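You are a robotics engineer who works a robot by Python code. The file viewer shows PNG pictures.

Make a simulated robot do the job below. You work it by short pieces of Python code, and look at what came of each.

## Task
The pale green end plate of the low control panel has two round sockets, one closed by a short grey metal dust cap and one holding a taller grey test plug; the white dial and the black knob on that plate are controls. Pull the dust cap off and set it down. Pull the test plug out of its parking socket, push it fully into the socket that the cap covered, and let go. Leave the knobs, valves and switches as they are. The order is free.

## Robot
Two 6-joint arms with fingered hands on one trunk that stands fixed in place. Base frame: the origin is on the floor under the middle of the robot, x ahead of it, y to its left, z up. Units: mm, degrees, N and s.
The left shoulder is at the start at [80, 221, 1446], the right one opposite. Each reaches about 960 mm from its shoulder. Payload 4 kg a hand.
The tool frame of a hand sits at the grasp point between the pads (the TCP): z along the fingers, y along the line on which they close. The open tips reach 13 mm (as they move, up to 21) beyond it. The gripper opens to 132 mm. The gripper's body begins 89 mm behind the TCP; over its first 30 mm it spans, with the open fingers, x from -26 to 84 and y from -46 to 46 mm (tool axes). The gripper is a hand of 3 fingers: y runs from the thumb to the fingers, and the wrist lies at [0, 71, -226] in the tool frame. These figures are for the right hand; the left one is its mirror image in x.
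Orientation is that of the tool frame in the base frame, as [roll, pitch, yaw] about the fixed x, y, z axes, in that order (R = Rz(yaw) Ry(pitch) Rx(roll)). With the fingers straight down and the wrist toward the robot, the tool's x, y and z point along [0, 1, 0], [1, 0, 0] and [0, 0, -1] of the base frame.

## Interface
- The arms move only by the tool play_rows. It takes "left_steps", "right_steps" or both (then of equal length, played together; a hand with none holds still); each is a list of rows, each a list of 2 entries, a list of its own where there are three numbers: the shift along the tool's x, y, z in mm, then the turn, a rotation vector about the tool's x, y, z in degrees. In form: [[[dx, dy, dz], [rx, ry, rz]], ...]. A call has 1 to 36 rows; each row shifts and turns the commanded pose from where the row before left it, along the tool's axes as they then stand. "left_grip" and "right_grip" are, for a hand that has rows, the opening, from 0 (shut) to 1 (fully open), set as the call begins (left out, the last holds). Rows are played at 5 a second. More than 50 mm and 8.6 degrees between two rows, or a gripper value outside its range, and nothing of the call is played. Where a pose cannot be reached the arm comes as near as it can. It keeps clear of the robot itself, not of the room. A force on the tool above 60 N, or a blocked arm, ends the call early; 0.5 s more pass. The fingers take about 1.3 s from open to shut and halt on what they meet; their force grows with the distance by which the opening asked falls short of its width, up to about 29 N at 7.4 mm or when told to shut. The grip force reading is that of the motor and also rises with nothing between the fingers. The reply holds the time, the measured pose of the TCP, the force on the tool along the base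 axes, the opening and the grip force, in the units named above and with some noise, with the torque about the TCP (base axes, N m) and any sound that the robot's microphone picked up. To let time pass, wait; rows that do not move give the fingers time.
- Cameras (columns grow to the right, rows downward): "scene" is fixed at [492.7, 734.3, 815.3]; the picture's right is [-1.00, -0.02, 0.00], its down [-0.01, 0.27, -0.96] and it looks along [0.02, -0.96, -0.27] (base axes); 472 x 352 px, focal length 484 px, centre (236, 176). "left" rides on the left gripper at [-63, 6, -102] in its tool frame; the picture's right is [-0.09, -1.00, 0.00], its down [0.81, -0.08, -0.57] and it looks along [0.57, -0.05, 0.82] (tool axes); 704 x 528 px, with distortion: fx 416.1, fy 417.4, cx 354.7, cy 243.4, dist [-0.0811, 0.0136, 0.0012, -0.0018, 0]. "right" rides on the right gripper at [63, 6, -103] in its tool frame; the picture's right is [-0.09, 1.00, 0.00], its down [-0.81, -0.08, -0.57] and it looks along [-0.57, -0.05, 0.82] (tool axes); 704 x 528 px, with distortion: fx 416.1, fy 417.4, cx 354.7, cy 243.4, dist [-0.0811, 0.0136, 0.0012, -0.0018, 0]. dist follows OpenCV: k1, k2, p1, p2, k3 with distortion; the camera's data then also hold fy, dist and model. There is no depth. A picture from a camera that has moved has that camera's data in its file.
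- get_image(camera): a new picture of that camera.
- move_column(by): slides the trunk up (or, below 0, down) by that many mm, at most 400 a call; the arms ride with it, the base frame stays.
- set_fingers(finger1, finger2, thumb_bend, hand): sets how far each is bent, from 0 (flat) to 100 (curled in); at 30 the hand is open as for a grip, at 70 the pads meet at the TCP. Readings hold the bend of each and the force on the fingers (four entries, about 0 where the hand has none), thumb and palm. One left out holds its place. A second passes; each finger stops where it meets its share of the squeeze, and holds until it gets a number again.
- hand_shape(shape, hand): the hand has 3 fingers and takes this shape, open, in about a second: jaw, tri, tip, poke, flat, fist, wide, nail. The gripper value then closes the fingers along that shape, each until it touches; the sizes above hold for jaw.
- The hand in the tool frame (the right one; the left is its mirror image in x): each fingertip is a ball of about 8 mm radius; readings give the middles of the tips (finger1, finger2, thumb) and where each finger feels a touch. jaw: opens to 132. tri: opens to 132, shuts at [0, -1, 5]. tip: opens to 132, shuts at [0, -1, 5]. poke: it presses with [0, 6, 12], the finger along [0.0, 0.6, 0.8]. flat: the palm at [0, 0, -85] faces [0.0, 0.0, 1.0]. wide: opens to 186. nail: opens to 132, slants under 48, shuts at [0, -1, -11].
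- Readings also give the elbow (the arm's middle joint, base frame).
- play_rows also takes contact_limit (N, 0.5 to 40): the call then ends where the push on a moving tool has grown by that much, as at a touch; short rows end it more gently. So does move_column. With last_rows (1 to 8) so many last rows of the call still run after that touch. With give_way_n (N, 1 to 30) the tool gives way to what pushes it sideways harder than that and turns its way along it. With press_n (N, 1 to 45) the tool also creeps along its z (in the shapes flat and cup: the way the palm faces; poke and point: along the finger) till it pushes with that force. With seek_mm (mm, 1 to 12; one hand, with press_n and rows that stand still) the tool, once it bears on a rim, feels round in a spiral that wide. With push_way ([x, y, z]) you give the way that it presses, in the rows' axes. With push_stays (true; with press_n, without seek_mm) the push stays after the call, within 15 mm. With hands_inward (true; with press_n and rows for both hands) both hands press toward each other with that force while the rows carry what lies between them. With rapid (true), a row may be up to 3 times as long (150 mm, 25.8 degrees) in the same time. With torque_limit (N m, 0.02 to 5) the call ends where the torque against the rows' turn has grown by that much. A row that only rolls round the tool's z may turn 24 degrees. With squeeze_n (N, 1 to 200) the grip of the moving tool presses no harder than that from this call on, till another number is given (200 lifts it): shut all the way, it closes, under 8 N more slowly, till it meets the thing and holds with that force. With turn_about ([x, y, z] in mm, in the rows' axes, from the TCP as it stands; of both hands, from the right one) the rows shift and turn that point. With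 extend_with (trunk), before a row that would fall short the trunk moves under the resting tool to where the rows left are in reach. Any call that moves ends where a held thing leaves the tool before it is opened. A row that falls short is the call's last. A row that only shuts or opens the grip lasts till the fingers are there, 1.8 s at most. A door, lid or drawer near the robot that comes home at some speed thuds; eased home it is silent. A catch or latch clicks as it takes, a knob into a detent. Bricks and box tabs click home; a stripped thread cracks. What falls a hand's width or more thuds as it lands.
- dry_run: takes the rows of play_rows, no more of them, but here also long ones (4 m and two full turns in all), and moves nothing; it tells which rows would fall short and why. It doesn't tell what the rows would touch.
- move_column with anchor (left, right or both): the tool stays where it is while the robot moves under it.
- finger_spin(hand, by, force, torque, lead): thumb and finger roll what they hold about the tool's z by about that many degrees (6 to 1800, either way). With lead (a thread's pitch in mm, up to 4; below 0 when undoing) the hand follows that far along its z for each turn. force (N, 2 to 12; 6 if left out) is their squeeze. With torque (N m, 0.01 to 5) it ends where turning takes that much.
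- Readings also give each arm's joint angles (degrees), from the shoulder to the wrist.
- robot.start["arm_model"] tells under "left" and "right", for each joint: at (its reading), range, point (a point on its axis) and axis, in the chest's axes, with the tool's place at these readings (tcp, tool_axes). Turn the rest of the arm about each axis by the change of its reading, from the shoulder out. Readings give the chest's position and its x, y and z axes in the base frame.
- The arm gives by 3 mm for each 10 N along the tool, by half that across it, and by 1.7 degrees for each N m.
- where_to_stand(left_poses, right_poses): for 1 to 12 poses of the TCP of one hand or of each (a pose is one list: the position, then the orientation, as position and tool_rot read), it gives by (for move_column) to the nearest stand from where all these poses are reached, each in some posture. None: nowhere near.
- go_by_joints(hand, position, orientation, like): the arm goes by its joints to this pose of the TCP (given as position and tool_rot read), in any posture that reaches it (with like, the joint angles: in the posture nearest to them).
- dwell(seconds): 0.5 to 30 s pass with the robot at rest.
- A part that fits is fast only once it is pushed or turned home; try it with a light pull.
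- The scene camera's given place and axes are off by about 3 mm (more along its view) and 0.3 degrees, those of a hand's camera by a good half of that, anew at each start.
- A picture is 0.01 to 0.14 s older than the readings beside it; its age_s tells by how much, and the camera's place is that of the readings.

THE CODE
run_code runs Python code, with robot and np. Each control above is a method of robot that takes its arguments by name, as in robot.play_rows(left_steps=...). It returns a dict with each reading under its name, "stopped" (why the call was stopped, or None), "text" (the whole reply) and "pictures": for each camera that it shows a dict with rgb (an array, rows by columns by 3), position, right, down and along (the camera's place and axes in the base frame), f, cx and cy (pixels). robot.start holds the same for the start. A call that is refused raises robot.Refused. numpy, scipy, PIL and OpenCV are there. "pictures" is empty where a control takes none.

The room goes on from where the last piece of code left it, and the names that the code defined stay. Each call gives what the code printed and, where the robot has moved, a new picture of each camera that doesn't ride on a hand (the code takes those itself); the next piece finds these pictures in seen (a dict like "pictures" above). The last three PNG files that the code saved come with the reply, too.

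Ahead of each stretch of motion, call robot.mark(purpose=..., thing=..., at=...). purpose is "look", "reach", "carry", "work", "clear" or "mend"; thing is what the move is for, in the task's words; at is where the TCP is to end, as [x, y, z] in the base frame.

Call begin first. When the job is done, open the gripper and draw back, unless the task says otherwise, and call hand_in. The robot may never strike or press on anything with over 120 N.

Request:
begin()

```text
The code runs in /workdir/runs/start0.
clock: 0.0
left_position: [301.7, 157.5, 699.0]
left_tool_rot: [180.0, 0.0, 90.0]
left_wrist_force: [0.6, 0.0, 0.1]
left_ft_torque: [0.03, -0.01, 0.0]
left_opening: 132.0
left_grip_force: 0.0
left_shape: jaw
left_bend: [30.0, 30.0, 30.0]
left_finger forces: [0.1, 0.0, 0.0, 0.0, 0.0, 0.0]
left_fingertips: [[-11.5, 73.9, 4.7], [12.4, 72.7, 4.6], [-1.1, -75.4, 4.4]]
left_joint angles: [-12.6, -7.5, 0.0, 78.1, 8.5, -109.8, 12.6]
left_elbow: [67.2, 219.5, 1067.7]
right_position: [333.8, -66.2, 743.0]
right_tool_rot: [-179.9, 0.1, 90.0]
right_wrist_force: [-0.2, 0.1, 0.2]
right_ft_torque: [0.04, -0.02, 0.03]
right_opening: 132.0
right_grip_force: 0.2
right_shape: jaw
right_bend: [30.0, 30.0, 30.0]
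right_finger forces: [0.0, 0.0, 0.0, 0.1, 0.1, 0.0]
right_fingertips: [[12.2, 74.2, 4.5], [-11.3, 74.3, 5.1], [0.1, -75.5, 4.6]]
right_joint angles: [-25.4, -1.2, 0.0, 79.7, 17.7, -114.6, 27.5]
right_elbow: [108.0, -207.5, 1071.1]
trunk travel left (down, up): [-699.0, 141.0]
chest position: [0.9, 1.1, 1449.9]
chest axes: [[1.0, -0.0002, -0.0009], [0.0002, 1.0, -0.0015], [0.0009, 0.0015, 1.0]]
at 0 s; pictures: scene
```

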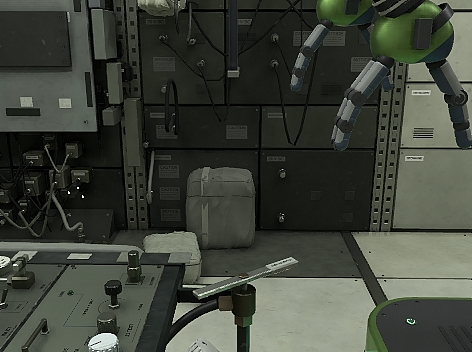

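```python
from PIL import Image
import json
print({k:v for k,v in robot.start.items() if k not in ('pictures','text')})
P={}
for c in ['scene','left','right']:
    r=robot.get_image(camera=c)
    p=r['pictures'][c]; P[c]=p
    print(c,{k:v for k,v in p.items() if k!='rgb'})
    im=Image.fromarray(p['rgb'])
    if c=='scene': im=im.resize((im.width*3,im.height*3),Image.LANCZOS)
    im.save(f'{c}0.png')
```

```text
{'stopped': None, 'clock': 0.0, 'left_position': [301.7, 157.5, 699.0], 'left_tool_rot': [180.0, 0.0, 90.0], 'left_wrist_force': [0.6, 0.0, 0.1], 'left_ft_torque': [0.03, -0.01, 0.0], 'left_opening': 132.0, 'left_grip_force': 0.0, 'left_shape': 'jaw', 'left_bend': [30.0, 30.0, 30.0], 'left_finger forces': [0.1, 0.0, 0.0, 0.0, 0.0, 0.0], 'left_fingertips': [[-11.5, 73.9, 4.7], [12.4, 72.7, 4.6], [-1.1, -75.4, 4.4]], 'left_joint angles': [-12.6, -7.5, 0.0, 78.1, 8.5, -109.8, 12.6], 'left_elbow': [67.2, 219.5, 1067.7], 'right_position': [333.8, -66.2, 743.0], 'right_tool_rot': [-179.9, 0.1, 90.0], 'right_wrist_force': [-0.2, 0.1, 0.2], 'right_ft_torque': [0.04, -0.02, 0.03], 'right_opening': 132.0, 'right_grip_force': 0.2, 'right_shape': 'jaw', 'right_bend': [30.0, 30.0, 30.0], 'right_finger forces': [0.0, 0.0, 0.0, 0.1, 0.1, 0.0], 'right_fingertips': [[12.2, 74.2, 4.5], [-11.3, 74.3, 5.1], [0.1, -75.5, 4.6]], 'right_joint angles': [-25.4, -1.2, 0.0, 79.7, 17.7, -114.6, 27.5], 'right_elbow': [108.0, -207.5, 1071.1], 'trunk travel left (down, up)': [-699.0, 141.0], 'chest position': [0.9, 1.1, 1449.9], 'chest axes': [[1.0, -0.0002, -0.0009], [0.0002, 1.0, -0.0015], [0.0009, 0.0015, 1.0]], 'arm_model': {'left': {'at': [-12.56, -7.47, 0.0, 78.13, 8.51, -109.77, 12.61], 'range': [[-107.0, 107.0], [-66.0, 124.0], [0.0, 0.0], [2.0, 147.0], [-164.0, 164.0], [-115.0, 115.0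], [-172.0, 172.0]], 'point': [[78.6, 218.5, 100.0], [78.7, 218.6, -3.6], [64.5, 222.0, -115.2], [68.2, 221.6, -380.4], [156.7, 202.0, -452.4], [371.0, 154.4, -529.3], [326.1, 154.6, -583.0]], 'axis': [[-0.0009, -0.0015, 1.0], [-0.2174, -0.9761, -0.0017], [0.0, 0.0, 0.0], [-0.2174, -0.9761, -0.0017], [-0.9213, 0.2046, 0.3307], [-0.1673, -0.9762, 0.138], [0.6421, -0.0017, 0.7666]], 'slides': [False, False, False, False, False, False, False], 'tcp': [300.5, 154.9, -755.0], 'tool_axes': [[0.0, 1.0, 0.0022], [1.0, 0.0, 0.0009], [0.0009, 0.0022, -1.0]]}, 'right': {'at': [-25.38, -1.2, 0.0, 79.72, 17.65, -114.61, 27.51], 'range': [[-107.0, 107.0], [-66.0, 124.0], [0.0, 0.0], [2.0, 147.0], [-164.0, 164.0], [-115.0, 115.0], [-172.0, 172.0]], 'point': [[78.6, -223.2, 99.3], [78.7, -223.0, -4.3], [76.7, -223.8, -116.8], [106.2, -209.5, -380.0], [196.4, -166.7, -438.8], [402.3, -69.0, -484.8], [357.4, -68.9, -538.4]], 'axis': [[0.0009, 0.0015, -1.0], [0.4286, -0.9035, -0.001], [0.0, 0.0, 0.0], [0.4286, -0.9035, -0.001], [0.8856, 0.4203, -0.1976], [0.3542, -0.8864, -0.2982], [-0.642, 0.0014, -0.7667]], 'slides': [False, False, False, False, False, False, False], 'tcp': [331.9, -68.6, -710.4], 'tool_axes': [[0.0, 1.0, 0.0018], [1.0, 0.0, 0.001], [0.001, 0.0018, -1.0]]}}}
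scene {'position': array([492.7, 734.3, 815.3]), 'right': array([-0.9998, -0.0196,  0.    ]), 'down': array([-0.0054,  0.273 , -0.962 ]), 'along': array([ 0.0189, -0.9618, -0.273 ]), 'f': 483.6, 'cx': 236.0, 'cy': 176.0, 'age_s': 0.073}
left {'position': array([308.9,  93. , 799.9]), 'right': array([-9.956e-01, -9.360e-02, -2.000e-04]), 'down': array([-0.0767,  0.8141,  0.5757]), 'along': array([-0.0537,  0.5732, -0.8177]), 'f': 416.1, 'cx': 354.7, 'cy': 243.4, 'fy': 417.4, 'dist': array([-0.0811,  0.0136,  0.0012, -0.0018,  0.    ]), 'model': 'radial', 'age_s': 0.044}
right {'position': array([337.6,  -5.2, 846.2]), 'right': array([ 9.957e-01, -9.330e-02,  1.000e-04]), 'down': array([-0.0763, -0.8128,  0.5775]), 'along': array([-0.0538, -0.5749, -0.8164]), 'f': 416.1, 'cx': 354.7, 'cy': 243.4, 'fy': 417.4, 'dist': array([-0.0811,  0.0136,  0.0012, -0.0018,  0.    ]), 'model': 'radial', 'age_s': 0.036}
at 0 s; pictures: scene0.png, left0.png, right0.png
```

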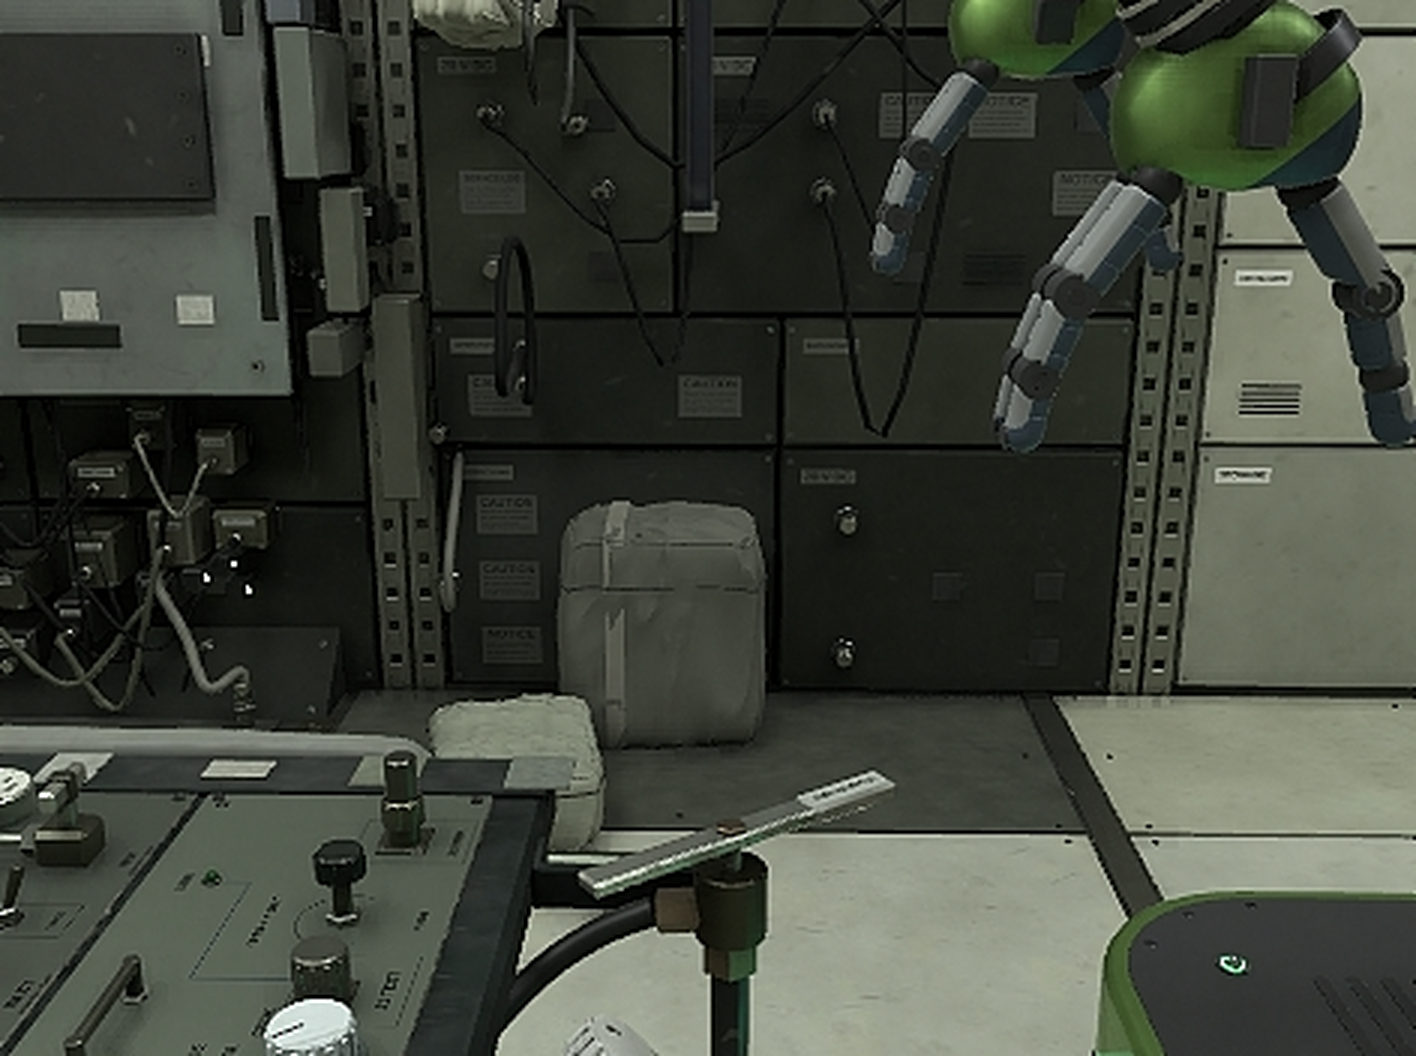

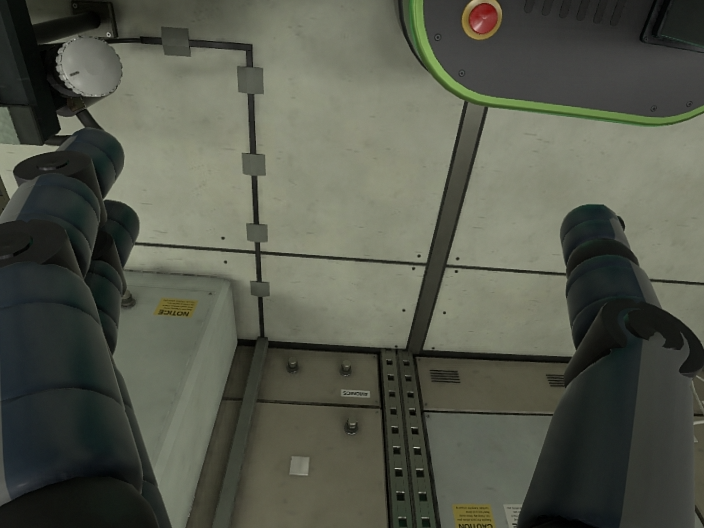

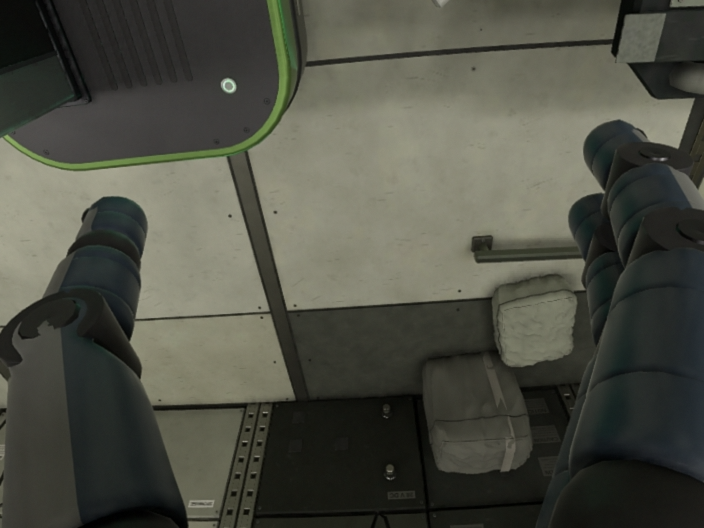

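```python
import cv2
def crop(p,box,s,name,gamma=1.0):
    a=p['rgb']
    if gamma!=1.0: a=(255*(a/255.0)**gamma).astype(np.uint8)
    im=Image.fromarray(a).crop(box); im=im.resize((im.width*s,im.height*s),Image.BICUBIC); im.save(name)
def ray(p,u,v):
    if 'dist' in p:
        K=np.array([[p['f'],0,p['cx']],[0,p['fy'],p['cy']],[0,0,1]])
        x,y=cv2.undistortPoints(np.array([[[u,v]]],float),K,np.array(p['dist']))[0,0]
    else: x,y=(u-p['cx'])/p['f'],(v-p['cy'])/p['f']
    d=x*np.array(p['right'])+y*np.array(p['down'])+np.array(p['along'])
    return np.array(p['position'],float),d/np.linalg.norm(d)
def proj(p,X):
    d=np.array(X,float)-p['position']; c=np.array([d@p['right'],d@p['down'],d@p['along']])
    if 'dist' in p:
        K=np.array([[p['f'],0,p['cx']],[0,p['fy'],p['cy']],[0,0,1]])
        return cv2.projectPoints(c[None],np.zeros(3),np.zeros(3),K,np.array(p['dist']))[0][0,0]
    return np.array([p['cx']+p['f']*c[0]/c[2],p['cy']+p['f']*c[1]/c[2]])
def tri(obs):
    A=np.zeros((3,3));b=np.zeros(3)
    for p,u,v in obs:
        o,d=ray(p,u,v);M=np.eye(3)-np.outer(d,d);A+=M;b+=M@o
    X=np.linalg.solve(A,b)
    return X,[np.round(proj(p,X)-[u,v],1) for p,u,v in obs]
def onz(p,u,v,z):
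    o,d=ray(p,u,v);return o+d*(z-o[2])/d[2]
crop(P['scene'],(0,232,320,352),5,'a.png',0.7)
crop(P['right'],(564,0,704,140),6,'b.png',0.6)
crop(P['left'],(0,0,180,180),5,'c.png',0.6)
```

```text
at 0 s; pictures: a.png, b.png, c.png
```

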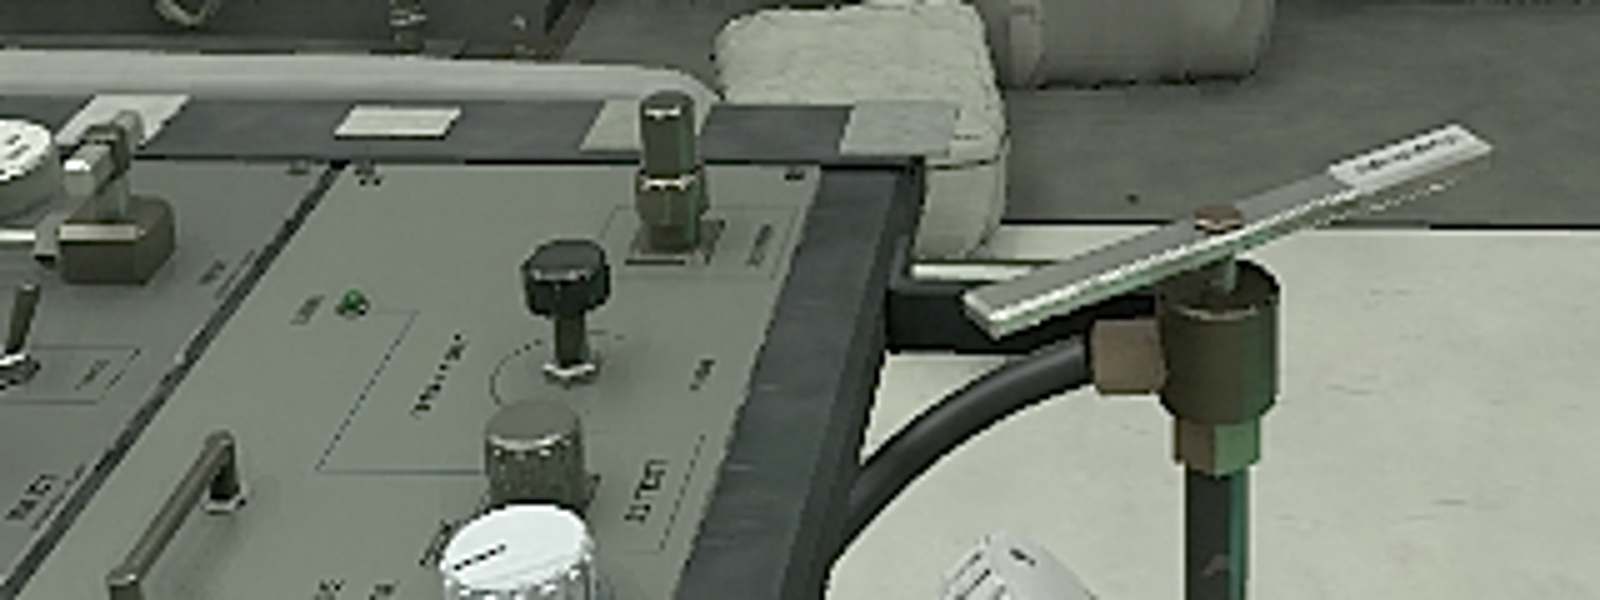

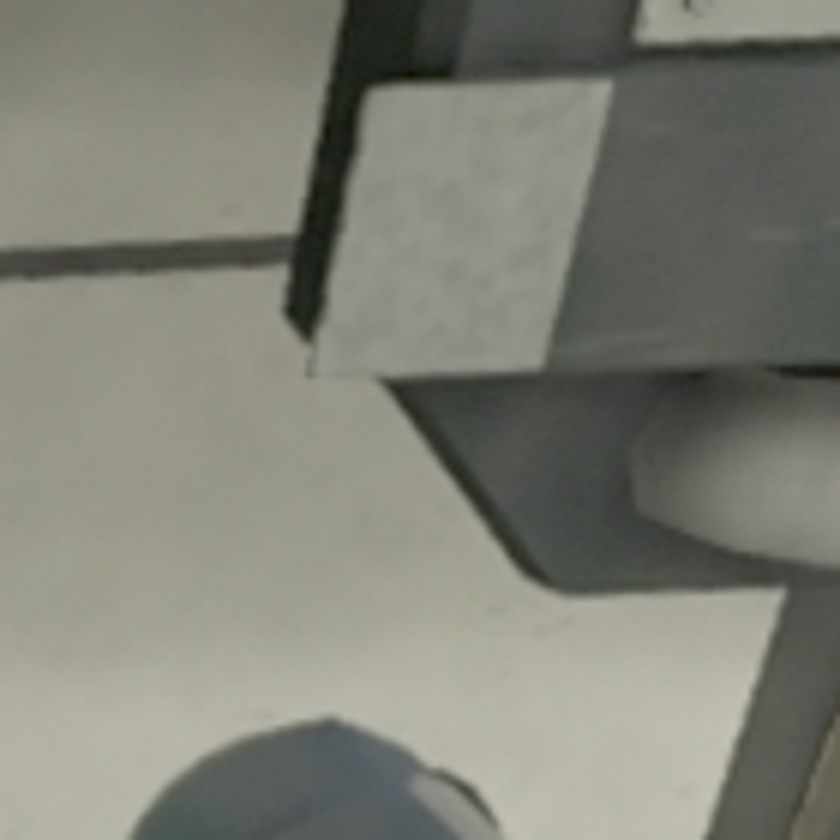

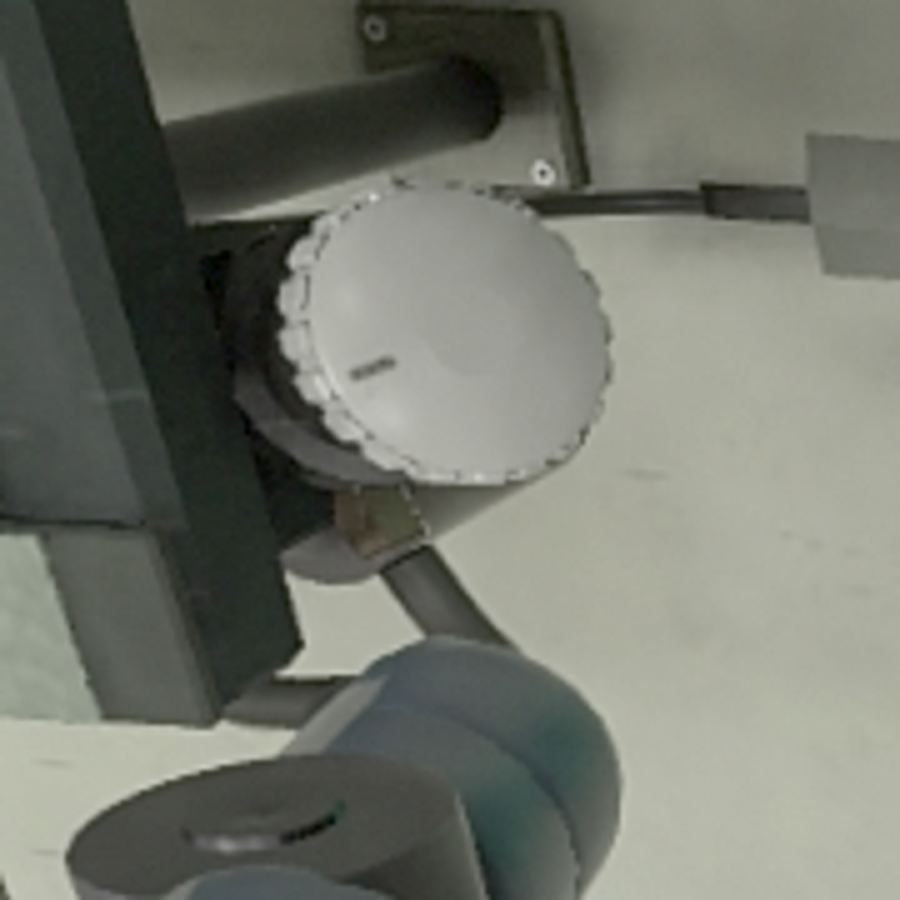

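```python
S,Rr,L=P['scene'],P['right'],P['left']
for a,b in [((170,253),(655.3,61.7)),((191.4,252),(615.7,62.7)),((168,262.4),(666,13)),((190,263),(625.3,14.7))]:
    print(tri([(S,a[0]-.4,a[1]-.4),(Rr,b[0]-.4,b[1]-.4)]))
print('plate corner',tri([(S,164,265),(Rr,564+637/6,42/6)]))
for z in (440,460,480,500,520):
    print(z,[ (n,np.round(onz(S,u,v,z))) for n,u,v in [('plug',134.5,280.5),('knob',114,307),('cap',108,333),('corner',164,265)]])
```

```text
(array([ 633.99104491, -111.14919752,  420.88735289]), [array([1.1, 0.8]), array([2.9, 0.6])])
(array([ 591.83566695, -109.72514768,  423.4933765 ]), [array([1.6, 1.1]), array([4. , 0.8])])
(array([630.59661302, -65.77069431, 423.33407467]), [array([1.2, 0.9]), array([3.2, 0.5])])
(array([590.51646098, -65.69920234, 422.74577449]), [array([1.2, 0.8]), array([3. , 0.5])])
plate corner (array([636.60650046, -61.56597781, 419.33361163]), [array([1.2, 0.9]), array([3.2, 0.5])])
440 [('plug', array([670.,  33., 440.])), ('knob', array([682., 113., 440.])), ('cap', array([673., 178., 440.])), ('corner', array([632., -23., 440.]))]
460 [('plug', array([661.,  70., 460.])), ('knob', array([672., 146., 460.])), ('cap', array([664., 207., 460.])), ('corner', array([624.,  17., 460.]))]
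480 [('plug', array([651., 108., 480.])), ('knob', array([662., 179., 480.])), ('cap', array([654., 237., 480.])), ('corner', array([617.,  57., 480.]))]
500 [('plug', array([642., 145., 500.])), ('knob', array([652., 213., 500.])), ('cap', array([644., 267., 500.])), ('corner', array([610.,  98., 500.]))]
520 [('plug', array([632., 182., 520.])), ('knob', array([642., 246., 520.])), ('cap', array([635., 296., 520.])), ('corner', array([602., 138., 520.]))]
at 0 s; pictures: none, as the robot has not moved
```

```python
for z in (420,):
    print(z,[ (n,np.round(onz(S,u,v,z))) for n,u,v in [('plug',134,280.5),('knob',114,307),('cap',108,333),('corner',164,265),('platefar',68,265),('edge near',136,351),('handle',44.5,332),('lamp',70,293),('valve',16,286)]])
for hand in ('left','right'):
  for poses in ([[[683,148,445],[180,0,90]]],[[[680,-5,465],[180,0,90]]],[[[683,148,445],[180,0,90]],[[680,-5,465],[180,0,90]],[[680,-5,540],[180,0,90]],[[745,100,445],[180,0,90]],[[683,148,560],[180,0,90]]]):
    try:
        r=robot.where_to_stand(**{hand+'_poses':poses}); print(hand,r['text'])
    except Exception as e: print(e)
# robot base top: power button
print(tri([(S,411,321.5),(Rr,228.5,85.5)]))
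print('side dial',tri([(S,205,348),(L,90,66)]))
```

```text
420 [('plug', array([681.,  -4., 420.])), ('knob', array([692.,  80., 420.])), ('cap', array([683., 148., 420.])), ('corner', array([639., -64., 420.])), ('platefar', array([814., -60., 420.])), ('edge near', array([635., 188., 420.])), ('handle', array([773., 147., 420.])), ('lamp', array([775.,  39., 420.])), ('valve', array([872.,  18., 420.]))]
a pose must be a list of 6 entries
a pose must be a list of 6 entries
a pose must be a list of 6 entries
a pose must be a list of 6 entries
a pose must be a list of 6 entries
a pose must be a list of 6 entries
(array([ 153.17523538, -135.73638067,  263.65284873]), [array([ 0.8, -0.1]), array([1.1, 0. ])])
side dial (array([539.88440877, 187.96450644, 423.00012513]), [array([3.2, 2.1]), array([-6.3, -1.1])])
at 0 s; pictures: none, as the robot has not moved
```

```python
o=[180,0,90]
for hand in ('left','right'):
  for poses in ([[683,148,445]+o],[[680,-5,465]+o],[[683,148,445]+o,[680,-5,465]+o,[680,-5,540]+o,[745,100,445]+o,[683,148,560]+o],[[683,148,699]+o],[[683,148,620]+o],[[683,148,560]+o],[[660,60,560]+o]):
    try:
        r=robot.where_to_stand(**{hand+'_poses':poses}); print(hand,poses[0][:3],len(poses),r['text'].replace('\n',' | '))
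    except Exception as e: print(e)
```

```text
left [683, 148, 445] 1 by: None
left [680, -5, 465] 1 by: None
left [683, 148, 445] 5 by: None
left [683, 148, 699] 1 by: None
left [683, 148, 620] 1 by: None
left [683, 148, 560] 1 by: None
left [660, 60, 560] 1 by: None
right [683, 148, 445] 1 by: None
right [680, -5, 465] 1 by: None
right [683, 148, 445] 5 by: None
right [683, 148, 699] 1 by: None
right [683, 148, 620] 1 by: None
right [683, 148, 560] 1 by: None
right [660, 60, 560] 1 by: None
at 0 s; pictures: scene
```

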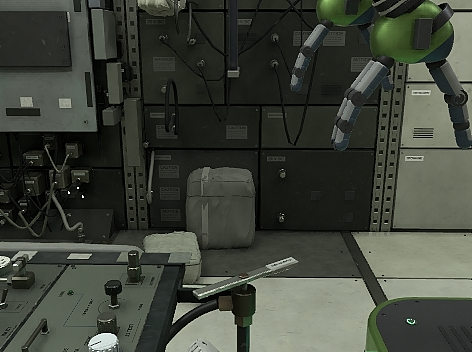

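```python
from scipy.spatial.transform import Rotation as Rot
from scipy.optimize import least_squares
AM=robot.start['arm_model']
CH0=np.array(robot.start['chest position']); CA=np.array(robot.start['chest axes']).T
def Rm(rpy): return Rot.from_euler('xyz',rpy,degrees=True).as_matrix()
def fk(hand,q,dz=0,pts=False):
    m=AM[hand]; R=np.eye(3); t=np.zeros(3); out=[]
    for i in range(7):
        a=np.array(m['axis'][i]); p=np.array(m['point'][i])
        out.append(R@p+t)
        if np.linalg.norm(a)<.5: continue
        Ri=Rot.from_rotvec(a/np.linalg.norm(a)*np.radians(q[i]-m['at'][i])).as_matrix()
        t=t+R@(p-Ri@p); R=R@Ri
    X=R@np.array(m['tcp'])+t; T=R@np.array(m['tool_axes']).T
    c=CH0+[0,0,dz]
    if pts: return [CA@o+c for o in out]
    return CA@X+c,CA@T
idx=[0,1,3,4,5,6]
def ik(hand,X,T,dz,q0):
    rg=np.array(AM[hand]['range'])[idx]
    def f(v):
        q=np.zeros(7);q[idx]=v; x,t=fk(hand,q,dz)
        return np.r_[x-X,200*Rot.from_matrix(t@T.T).as_rotvec()]
    s=least_squares(f,np.clip(np.array(q0)[idx],rg[:,0]+.1,rg[:,1]-.1),bounds=(rg[:,0],rg[:,1]))
    q=np.zeros(7);q[idx]=s.x
    return q,np.linalg.norm(s.fun)
print(fk('left',AM['left']['at']))
for hand in ('left','right'):
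  for yaw in (-135,-90,-45,0,45,135,180):
    o=[180,0,yaw]
    r=robot.where_to_stand(**{hand+'_poses':[[683,148,445]+o,[680,-5,465]+o,[680,-5,540]+o,[745,100,445]+o,[683,148,540]+o]}); print(hand,yaw,r['text'].replace('\n',' | '))
```

```text
(array([300.75148, 154.8074 , 694.3972 ]), array([[ 2.01980000e-04,  1.00000081e+00,  4.40000000e-07],
       [ 1.00000330e+00, -1.98650000e-04,  6.99820000e-04],
       [ 7.00000000e-04,  0.00000000e+00, -1.00000411e+00]]))
left -135 by: -600.0
left -90 by: -500.0
left -45 by: -600.0
left 0 by: None
left 45 by: None
left 135 by: None
left 180 by: None
right -135 by: None
right -90 by: None
right -45 by: None
right 0 by: None
right 45 by: None
right 135 by: None
right 180 by: None
at 0 s; pictures: scene
```

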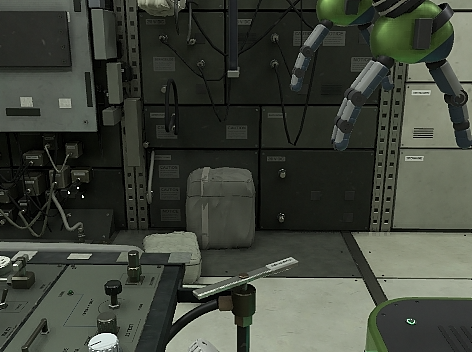

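```python
np.set_printoptions(precision=1,suppress=True,linewidth=160)
print('lever tip',tri([(S,296,261),(Rr,440,5)]))
print('base rim right cam',[onz(Rr,u,v,264) for u,v in [(298,0),(302,50),(290,105),(265,140),(230,153),(80,168)]])
print('base rim left cam',[onz(L,u,v,264) for u,v in [(408,0),(412,45),(440,88),(480,106)]])
print('floor-ish',[onz(Rr,u,v,0) for u,v in [(482,243)]])
tg={'cap':[683,148,445],'plug':[680,-5,465],'plugup':[680,-5,540],'down':[745,100,445],'hover':[683,148,540]}
for dz in (-450,-500,-550,-600):
  for yaw in (-120,-105,-90,-75,-60):
    for nm,q0 in (('A+',[-10,40,0,50,0,-40,160]),('A-',[-10,40,0,50,0,-40,-160])):
        res=[ik('left',np.array(X,float),Rm([180,0,yaw]),dz+4.6,q0) for X in tg.values()]
        if max(e for q,e in res)<3: print(dz,yaw,nm,res[0][0],res[1][0],res[3][0])
```

```text
lever tip (array([405.6, -44.7, 440.3]), [array([-1.8, -0.5]), array([-3.6, -0.6])])
base rim right cam [array([264. , -41.7, 264. ]), array([ 259.6, -100.6,  264. ]), array([ 231.3, -170.9,  264. ]), array([ 185.5, -218.2,  264. ]), array([ 128.7, -232.8,  264. ]), array([-115.5, -230.8,  264. ])]
base rim left cam [array([244.6, 125.5, 264. ]), array([232.2, 173.2, 264. ]), array([188.6, 219.9, 264. ]), array([132. , 236.8, 264. ])]
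floor-ish [array([ 600.4, -629.6,    0. ])]
-450 -120 A+ [ -3.8  26.1   0.   68.5  19.3 -59.2 149.2] [-19.4  31.3   0.   63.5   8.3 -55.5 167.1] [ -8.   40.6   0.   44.   18.9 -48.3 150. ]
-450 -90 A- [  -7.7   25.1    0.    70.2   -6.   -55.7 -170.7] [ -23.    32.1    0.    62.2  -17.3  -57.8 -152.6] [ -11.4   39.7    0.    45.6  -10.1  -46.3 -164.2]
-450 -75 A- [  -9.6   26.     0.    68.7  -18.2  -58.7 -151. ] [ -24.6   34.1    0.    58.9  -27.4  -62.9 -134.4] [ -13.    41.5    0.    42.5  -23.3  -49.8 -142.3]
-450 -60 A- [ -11.2   27.9    0.    65.8  -28.   -64.3 -133.2] [ -25.8   37.     0.    53.7  -34.6  -69.4 -118. ] [ -14.4   45.     0.    35.9  -33.3  -54.9 -122.4]
-500 -120 A+ [ -3.8  26.5   0.   76.3  17.9 -66.9 152.1] [-19.4  31.7   0.   71.1   7.6 -63.5 168.4] [ -8.   39.1   0.   55.1  16.6 -57.4 153.6]
-500 -75 A- [  -9.6   26.4    0.    76.5  -16.9  -66.4 -153.8] [ -24.6   34.2    0.    67.   -25.8  -70.2 -138.4] [ -13.    39.8    0.    53.9  -20.7  -58.8 -146.8]
-500 -60 A- [ -11.2   28.1    0.    73.7  -26.5  -71.6 -137.2] [ -25.8   36.8    0.    62.5  -33.1  -76.5 -123. ] [ -14.4   42.4    0.    49.2  -30.   -64.  -128.9]
-550 -120 A+ [ -3.8  28.    0.   82.4  17.1 -74.1 154.6] [-19.4  33.3   0.   77.    7.2 -70.9 169.4] [ -8.   39.5   0.   62.8  15.4 -65.2 156.2]
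-550 -75 A- [  -9.6   27.9    0.    82.6  -16.2  -73.7 -156.1] [ -24.6   35.5    0.    73.1  -24.8  -77.  -141.7] [ -13.    40.     0.    61.8  -19.2  -66.5 -149.9]
-550 -60 A- [ -11.2   29.5    0.    80.   -25.6  -78.4 -140.6] [ -25.8   37.9    0.    68.9  -32.4  -82.8 -127.1] [ -14.4   42.3    0.    57.7  -28.3  -71.4 -133.4]
-600 -120 A+ [ -3.8  30.4   0.   87.2  16.7 -80.9 156.7] [-19.4  35.7   0.   81.5   7.  -77.7 170.3] [ -8.   41.    0.   68.4  14.7 -72.1 158.2]
-600 -75 A- [  -9.6   30.3    0.    87.3  -15.7  -80.6 -158.1] [ -24.6   37.8    0.    77.7  -24.3  -83.3 -144.6] [ -13.    41.5    0.    67.5  -18.4  -73.3 -152.4]
-600 -60 A- [ -11.2   31.8    0.    84.8  -25.1  -84.8 -143.7] [ -25.8   40.     0.    73.7  -32.1  -88.7 -130.8] [ -14.4   43.6    0.    63.8  -27.4  -77.9 -136.9]
at 0 s; pictures: none, as the robot has not moved
```

```python
from scipy.spatial.transform import Slerp
def rows_from(poses):
    rows=[]
    for (X0,T0),(X1,T1) in zip(poses[:-1],poses[1:]):
        d=T0.T@(X1-X0); r=Rot.from_matrix(T0.T@T1).as_rotvec(degrees=True)
        rows.append([[round(float(v),3) for v in d],[round(float(v),3) for v in r]])
    return rows
def ease(n,k=0.25):
    # trapezoid speed profile
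    t=(np.arange(n)+.5)/n; v=np.minimum(1,np.minimum(t,1-t)/k+.15); s=np.r_[0,np.cumsum(v)]; return s/s[-1]
def line(X0,T0,X1,T1,n,k=.25):
    rv=Rot.from_matrix(T1@T0.T).as_rotvec()
    return [(np.array(X0)+s*(np.array(X1)-X0),Rot.from_rotvec(rv*s).as_matrix()@T0) for s in ease(n,k)]
def pose(r,h): return np.array(r[h+'_position'],float),Rm(r[h+'_tool_rot'])
XL,TL=pose(robot.start,'left'); XR,TR=pose(robot.start,'right')
N=24
pl=line(XL,TL,np.array([510,175,730.]),Rm([180,0,-70]),N,.12)
q=AM['left']['at']
for X,T in pl[::3]:
    q,e=ik('left',X,T,4.6,q); print(X,q,round(e,1))
for dz in (-100,-200,-300,-400):
    q,e=ik('left',X,T,4.6+dz,q); print(dz,q,round(e,1),fk('left',q,dz,True)[3])
q0=np.array(AM['right']['at']); q1=q0.copy(); q1[0]=15; q1[3]+=8; q1[5]=-110
X0,T0=fk('right',q0); X1,T1=fk('right',q1); print(X0,X1,Rot.from_matrix(T1).as_euler('xyz',degrees=True))
pr=[(XR+fk('right',q0+s*(q1-q0))[0]-X0,fk('right',q0+s*(q1-q0))[1]@T0.T@TR) for s in ease(N)]
rl,rr=rows_from(pl),rows_from(pr)
print(np.abs(np.array(rl)).max(0))
print(robot.dry_run(left_steps=rl,right_steps=rr)['text'])
```

```text
[301.7 157.5 699. ] [ -12.    -7.4    0.    78.1    8.2 -109.8   12. ] 0.0
[320.6 159.1 701.8] [ -14.2   -4.6    0.    75.8   -0.2 -111.2   -0.3] 0.0
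[349.  161.5 706. ] [ -17.1   -1.5    0.    73.2  -13.  -109.7  -19.5] 0.0
[377.4 163.9 710.3] [ -19.1    0.3    0.    72.   -24.7 -104.1  -38.3] 0.0
[405.8 166.2 714.5] [-20.    1.    0.   72.1 -34.  -94.8 -56.2] 0.0
[434.3 168.6 718.7] [-19.5   0.8   0.   73.1 -40.  -82.5 -73.8] 0.0
[462.7 171.  723. ] [-17.4   0.4   0.   74.2 -41.8 -67.9 -92.3] 0.0
[491.1 173.4 727.2] [ -13.7    0.7    0.    74.7  -37.2  -52.6 -114.6] 0.0
[510. 175. 730.] [ -10.7    1.6    0.    74.1  -28.5  -43.6 -134.1] 0.0
-100 [ -10.7   -1.7    0.    94.9  -22.4  -59.4 -143.6] 0.0 [106.  214.7 969.9]
-200 [ -10.7   -0.3    0.   110.2  -19.9  -74.9 -150.1] 0.0 [114.8 213.  870.6]
-300 [ -10.7    5.5    0.   121.3  -19.2  -91.  -155.8] 0.0 [152.3 205.9 776.3]
-400 [ -10.7   16.     0.   128.3  -20.1 -107.3 -161.7] 0.0 [216.8 193.7 695.8]
[332.1 -68.6 739.3] [ 431.3 -284.7  777.5] [168.8  -5.3  48.7]
[[9.5 9.3 1.4]
 [0.  0.  7.3]]
every row is in reach
left fingertips at the last pose, as now bent (base frame): [[436.0, 160.0, 723.0], [444.0, 137.0, 723.0], [580.0, 199.0, 724.0]]
right fingertips at the last pose, as now bent (base frame): [[494.0, -323.0, 791.0], [479.0, -341.0, 789.0], [378.0, -234.0, 762.0]]
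at 0 s; pictures: scene
```

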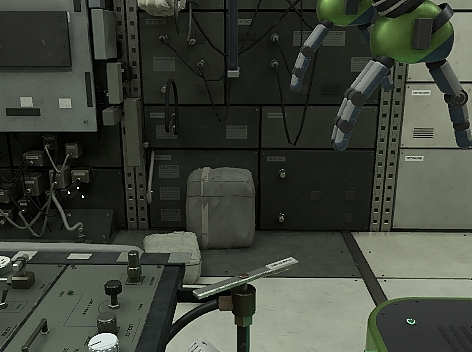

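```python
pl=line(XL,TL,np.array([580,180,720.]),Rm([180,0,-70]),N,.12)
rl=rows_from(pl)
d=robot.dry_run(left_steps=rl,right_steps=rr); print(d['text'])
q=AM['left']['at']
for X,T in pl[::3]: q,e=ik('left',X,T,4.6,q)
print(q,e)
assert 'every row is in reach' in d['text']
robot.mark(purpose='reach',thing='dust cap',at=[580,180,720])
r=robot.play_rows(left_steps=rl,right_steps=rr); print(r['text'])
def snap(name,cam='left'):
    p=robot.get_image(camera=cam)['pictures'][cam]; P[name]=p; Image.fromarray(p['rgb']).save(name+'.png'); return p
snap('L1');
```

```text
every row is in reach
left fingertips at the last pose, as now bent (base frame): [[506.0, 164.0, 714.0], [514.0, 142.0, 714.0], [650.0, 204.0, 715.0]]
right fingertips at the last pose, as now bent (base frame): [[494.0, -323.0, 791.0], [479.0, -341.0, 789.0], [378.0, -234.0, 762.0]]
[  -8.4   14.3    0.    56.   -29.9  -37.8 -133. ] 3.7801339861411837e-13
clock: 6.0
left_position: [579.9, 177.2, 719.8]
left_tool_rot: [-179.8, 0.1, -70.0]
left_wrist_force: [0.2, -0.3, -0.1]
left_ft_torque: [-0.02, 0.02, -0.03]
left_opening: 132.0
left_grip_force: 0.0
left_shape: jaw
left_bend: [30.0, 30.0, 30.0]
left_finger forces: [0.0, 0.0, 0.1, 0.0, 0.1, 0.0]
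left_fingertips: [[-11.5, 73.9, 4.7], [12.4, 72.7, 4.6], [-1.1, -75.4, 4.4]]
left_joint angles: [-9.0, 13.8, 0.0, 56.8, -30.6, -38.2, -132.2]
left_elbow: [205.7, 202.3, 1090.3]
right_position: [432.4, -282.4, 780.4]
right_tool_rot: [168.7, -5.3, 48.9]
right_wrist_force: [0.4, 0.1, 0.1]
right_ft_torque: [0.0, 0.0, -0.01]
right_opening: 132.0
right_grip_force: 0.1
right_shape: jaw
right_bend: [30.0, 30.0, 30.0]
right_finger forces: [0.0, 0.0, 0.1, 0.1, 0.0, 0.1]
right_fingertips: [[12.2, 74.2, 4.5], [-11.3, 74.3, 5.1], [0.1, -75.5, 4.6]]
right_joint angles: [15.2, -1.3, 0.0, 87.7, 17.6, -109.9, 27.1]
right_elbow: [108.6, -229.9, 1065.8]
left joints allow a turn about the tool's z of: [20.0, -70.0]
right joints allow a turn about the tool's z of: [140.0, -200.0]
trunk travel left (down, up): [-699.0, 141.0]
chest position: [1.8, 2.0, 1450.2]
chest axes: [[1.0, 0.0, -0.0014], [0.0, 1.0, -0.001], [0.0014, 0.001, 1.0]]
at 6 s; pictures: scene, L1.png
```

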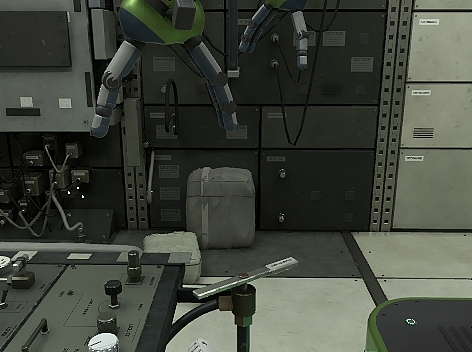

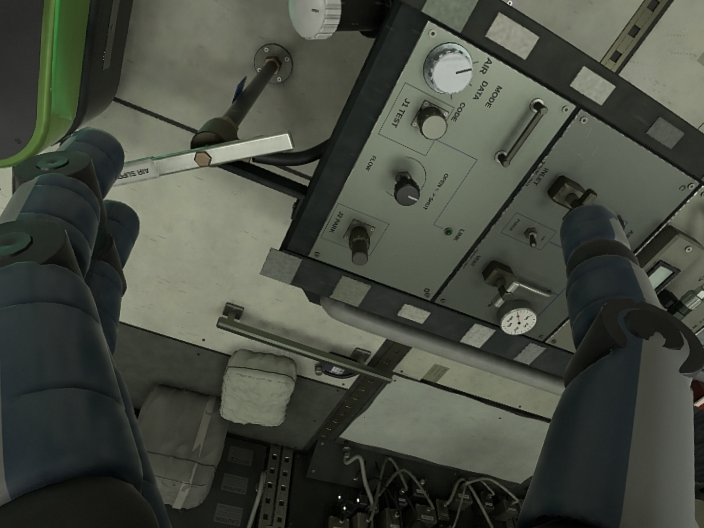

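```python
crop(P['L1'],(370,20,530,180),6,'a.png',0.8)
crop(P['L1'],(300,150,460,310),6,'b.png',0.8)
acc=np.mean([robot.get_image(camera='scene')['pictures']['scene']['rgb'].astype(float) for i in range(6)],0)
S2=dict(S); S2['rgb']=acc.astype(np.uint8)
crop(S2,(50,242,180,352),9,'c.png',0.7)
```

```text
at 6 s; pictures: a.png, b.png, c.png
```

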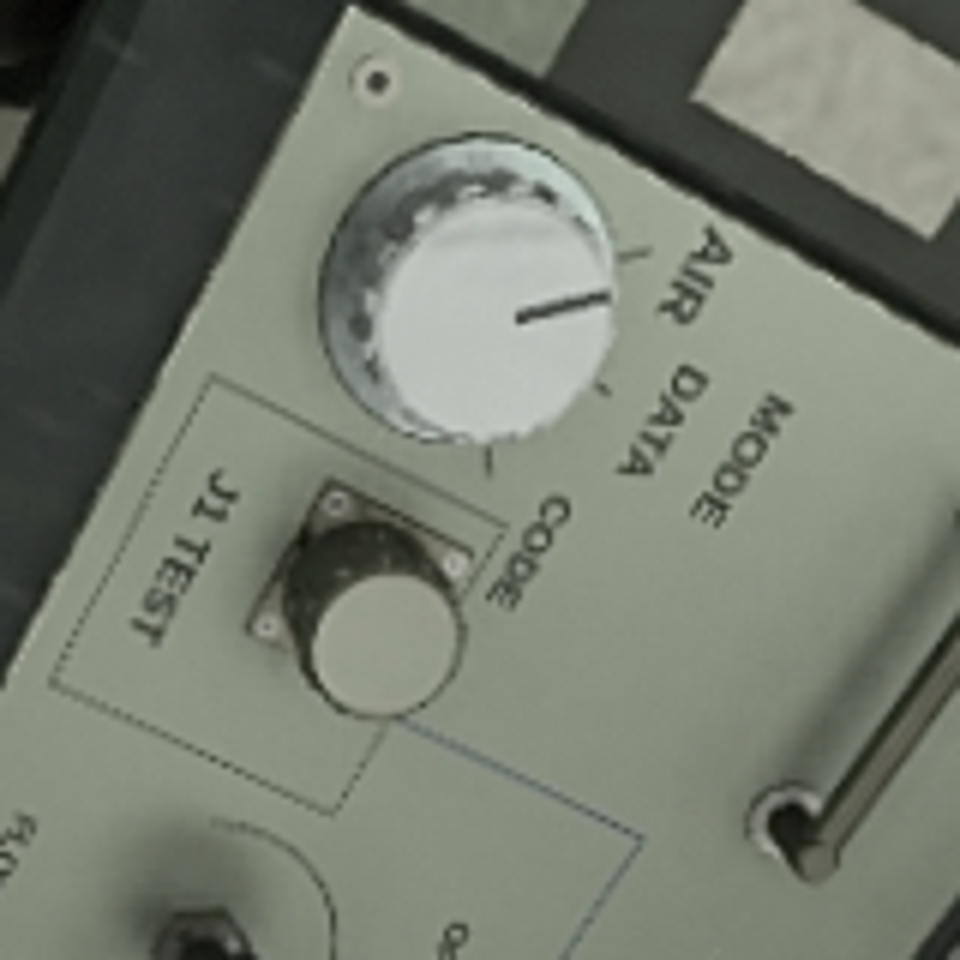

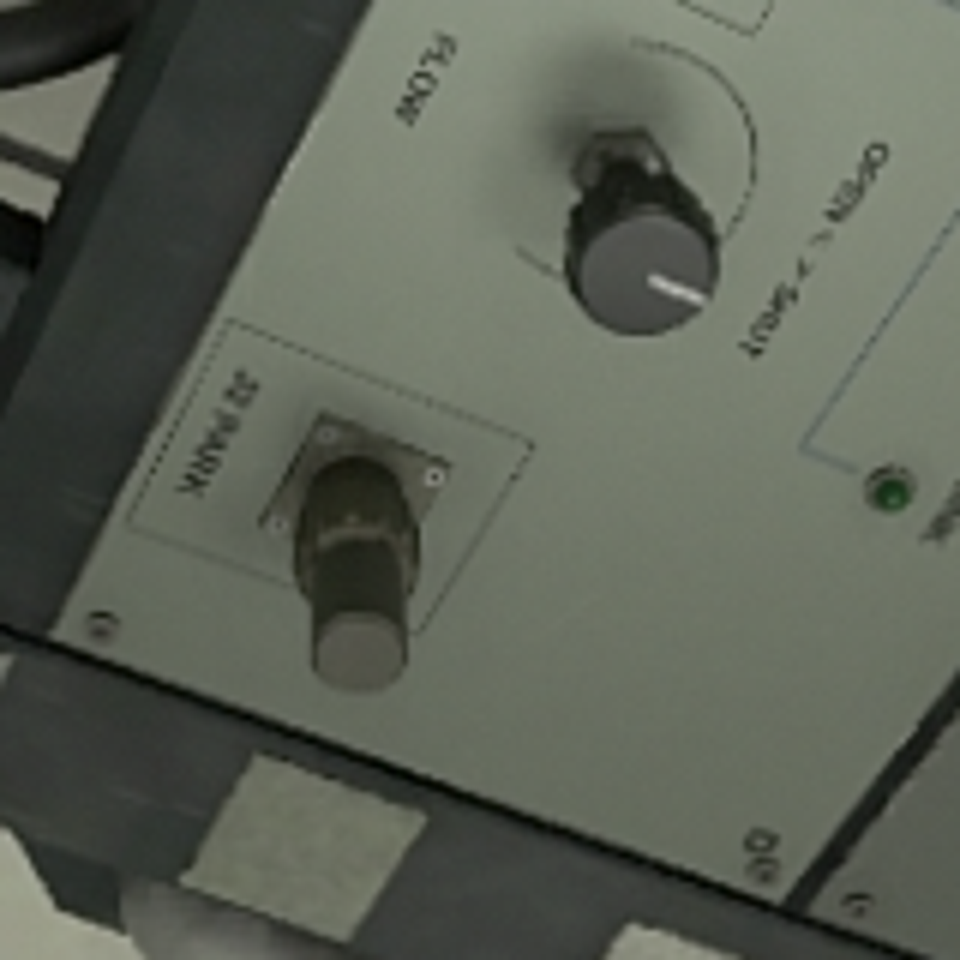

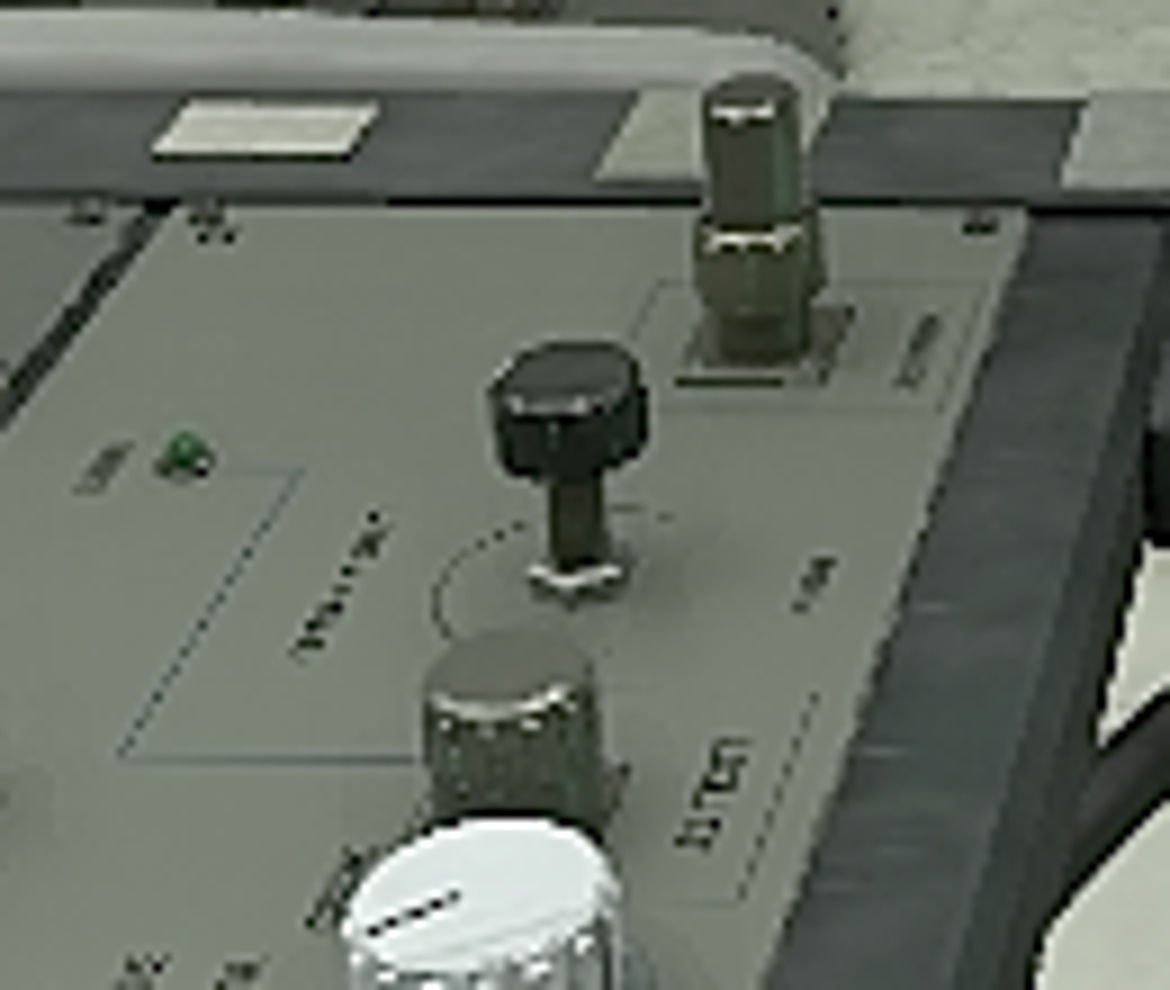

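```python
L1=P['L1']
def A(x,y): return (L1,370+x/6-.5,20+y/6-.5)
def B(x,y): return (L1,300+x/6-.5,150+y/6-.5)
def C(x,y): return (S,50+x/9-.5,242+y/9-.5)
pts={'cap top':[A(387,645),C(510,668)],'plug top':[B(359,652),C(748,95)],'knob top':[B(642,275),C(568,372)],'dial top':[A(497,322),C(480,892)],
'line corner1':[A(645,838),C(120,757)],'line corner2':[B(803,448),C(303,470)],'park c1':[B(228,318),C(940,408)],'park c2':[B(128,525),C(983,284)],'test c':[A(212,374),C(738,903)],
'screw':[B(101,627),C(980,224)],'screw2':[B(764,870),C(207,215)],'plate corner':[B(50,635),C(1030,210)],'flange1':[B(452,463),C(675,380)],'flange2':[B(323,412),C(826,380)],'led':[B(888,492),C(185,452)]}
for k,v in pts.items(): print(k,*tri(v))
```

```text
cap top [680.9 147.7 446.5] [array([2.7, 1.1]), array([2. , 0.4])]
plug top [675.7  -1.4 473.4] [array([3. , 1.2]), array([2.1, 0.3])]
knob top [688.7  79.1 459.7] [array([3.1, 1.3]), array([2.2, 0.4])]
dial top [672.1 196.  440.5] [array([2.9, 1.2]), array([2.2, 0.4])]
line corner1 [749.6 131.3 419. ] [array([2.7, 1.3]), array([2.2, 0.6])]
line corner2 [749.4  42.5 419.8] [array([2.3, 1.1]), array([1.8, 0.5])]
park c1 [637.7  23.8 423.7] [array([3., 1.]), array([2.1, 0.1])]
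park c2 [638.9 -26.7 422.7] [array([2.7, 0.8]), array([1.9, 0.1])]
test c [642.5 167.4 419.4] [array([3. , 1.1]), array([2.3, 0.2])]
screw [643.5 -51.3 423.2] [array([2.7, 0.9]), array([1.9, 0.1])]
screw2 [798.7 -52.7 421.7] [array([2.6, 1.4]), array([2.1, 0.7])]
plate corner [634.8 -57.2 423.5] [array([2.6, 0.8]), array([1.8, 0. ])]
flange1 [689.4  12.1 422.2] [array([2.6, 1. ]), array([2. , 0.3])]
flange2 [661.6  12.4 422.9] [array([2.3, 0.8]), array([1.7, 0.2])]
led [769.5  42.1 422.5] [array([3.1, 1.5]), array([2.4, 0.8])]
at 6 s; pictures: none, as the robot has not moved
```

```python
def brief(r,h='left'):
    ks=['position','tool_rot','wrist_force','ft_torque','opening','grip_force','bend','finger forces','fingertips','joint angles']
    print('t',r.get('clock'),'stopped',r['stopped']); 
    for k in ks: print('  ',k,r.get(h+'_'+k))
    for l in r['text'].split('\n'):
        if not l.startswith(('left_','right_','chest','clock','right joints')): print('  |',l)
robot.mark(purpose='reach',thing='dust cap',at=[580,177,600])
r=robot.move_column(by=-360,anchor='left'); brief(r)
snap('L2')
if r['stopped'] is None:
    r=robot.move_column(by=-120); brief(r); print(r['right_position'])
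    snap('L3');
```

```text
t 11.8 stopped None
   position [580.4, 177.4, 720.1]
   tool_rot [-179.8, 0.0, -70.0]
   wrist_force [0.3, -0.8, -0.2]
   ft_torque [0.03, -0.02, 0.02]
   opening 132.0
   grip_force 0.0
   bend [30.0, 30.0, 30.0]
   finger forces [0.0, 0.0, 0.0, 0.0, 0.0, 0.0]
   fingertips [[-11.5, 73.9, 4.7], [12.4, 72.7, 4.6], [-1.1, -75.4, 4.4]]
   joint angles [-9.0, 18.5, 0.0, 112.9, -18.4, -94.6, -158.7]
  | trunk travel left (down, up): [-339.0, 501.0]
t 14.0 stopped None
   position [580.3, 177.3, 599.3]
   tool_rot [-179.8, 0.1, -70.0]
   wrist_force [1.1, -0.5, 0.7]
   ft_torque [0.0, -0.03, 0.02]
   opening 132.0
   grip_force 0.1
   bend [30.0, 30.0, 30.0]
   finger forces [0.0, 0.1, 0.1, 0.0, 0.0, 0.0]
   fingertips [[-11.5, 73.9, 4.7], [12.4, 72.7, 4.6], [-1.1, -75.4, 4.4]]
   joint angles [-9.0, 18.7, 0.0, 112.9, -18.4, -94.8, -158.7]
  | trunk travel left (down, up): [-219.0, 621.0]
[432.2, -283.3, 301.2]
at 14 s; pictures: scene, L2.png, L3.png
```

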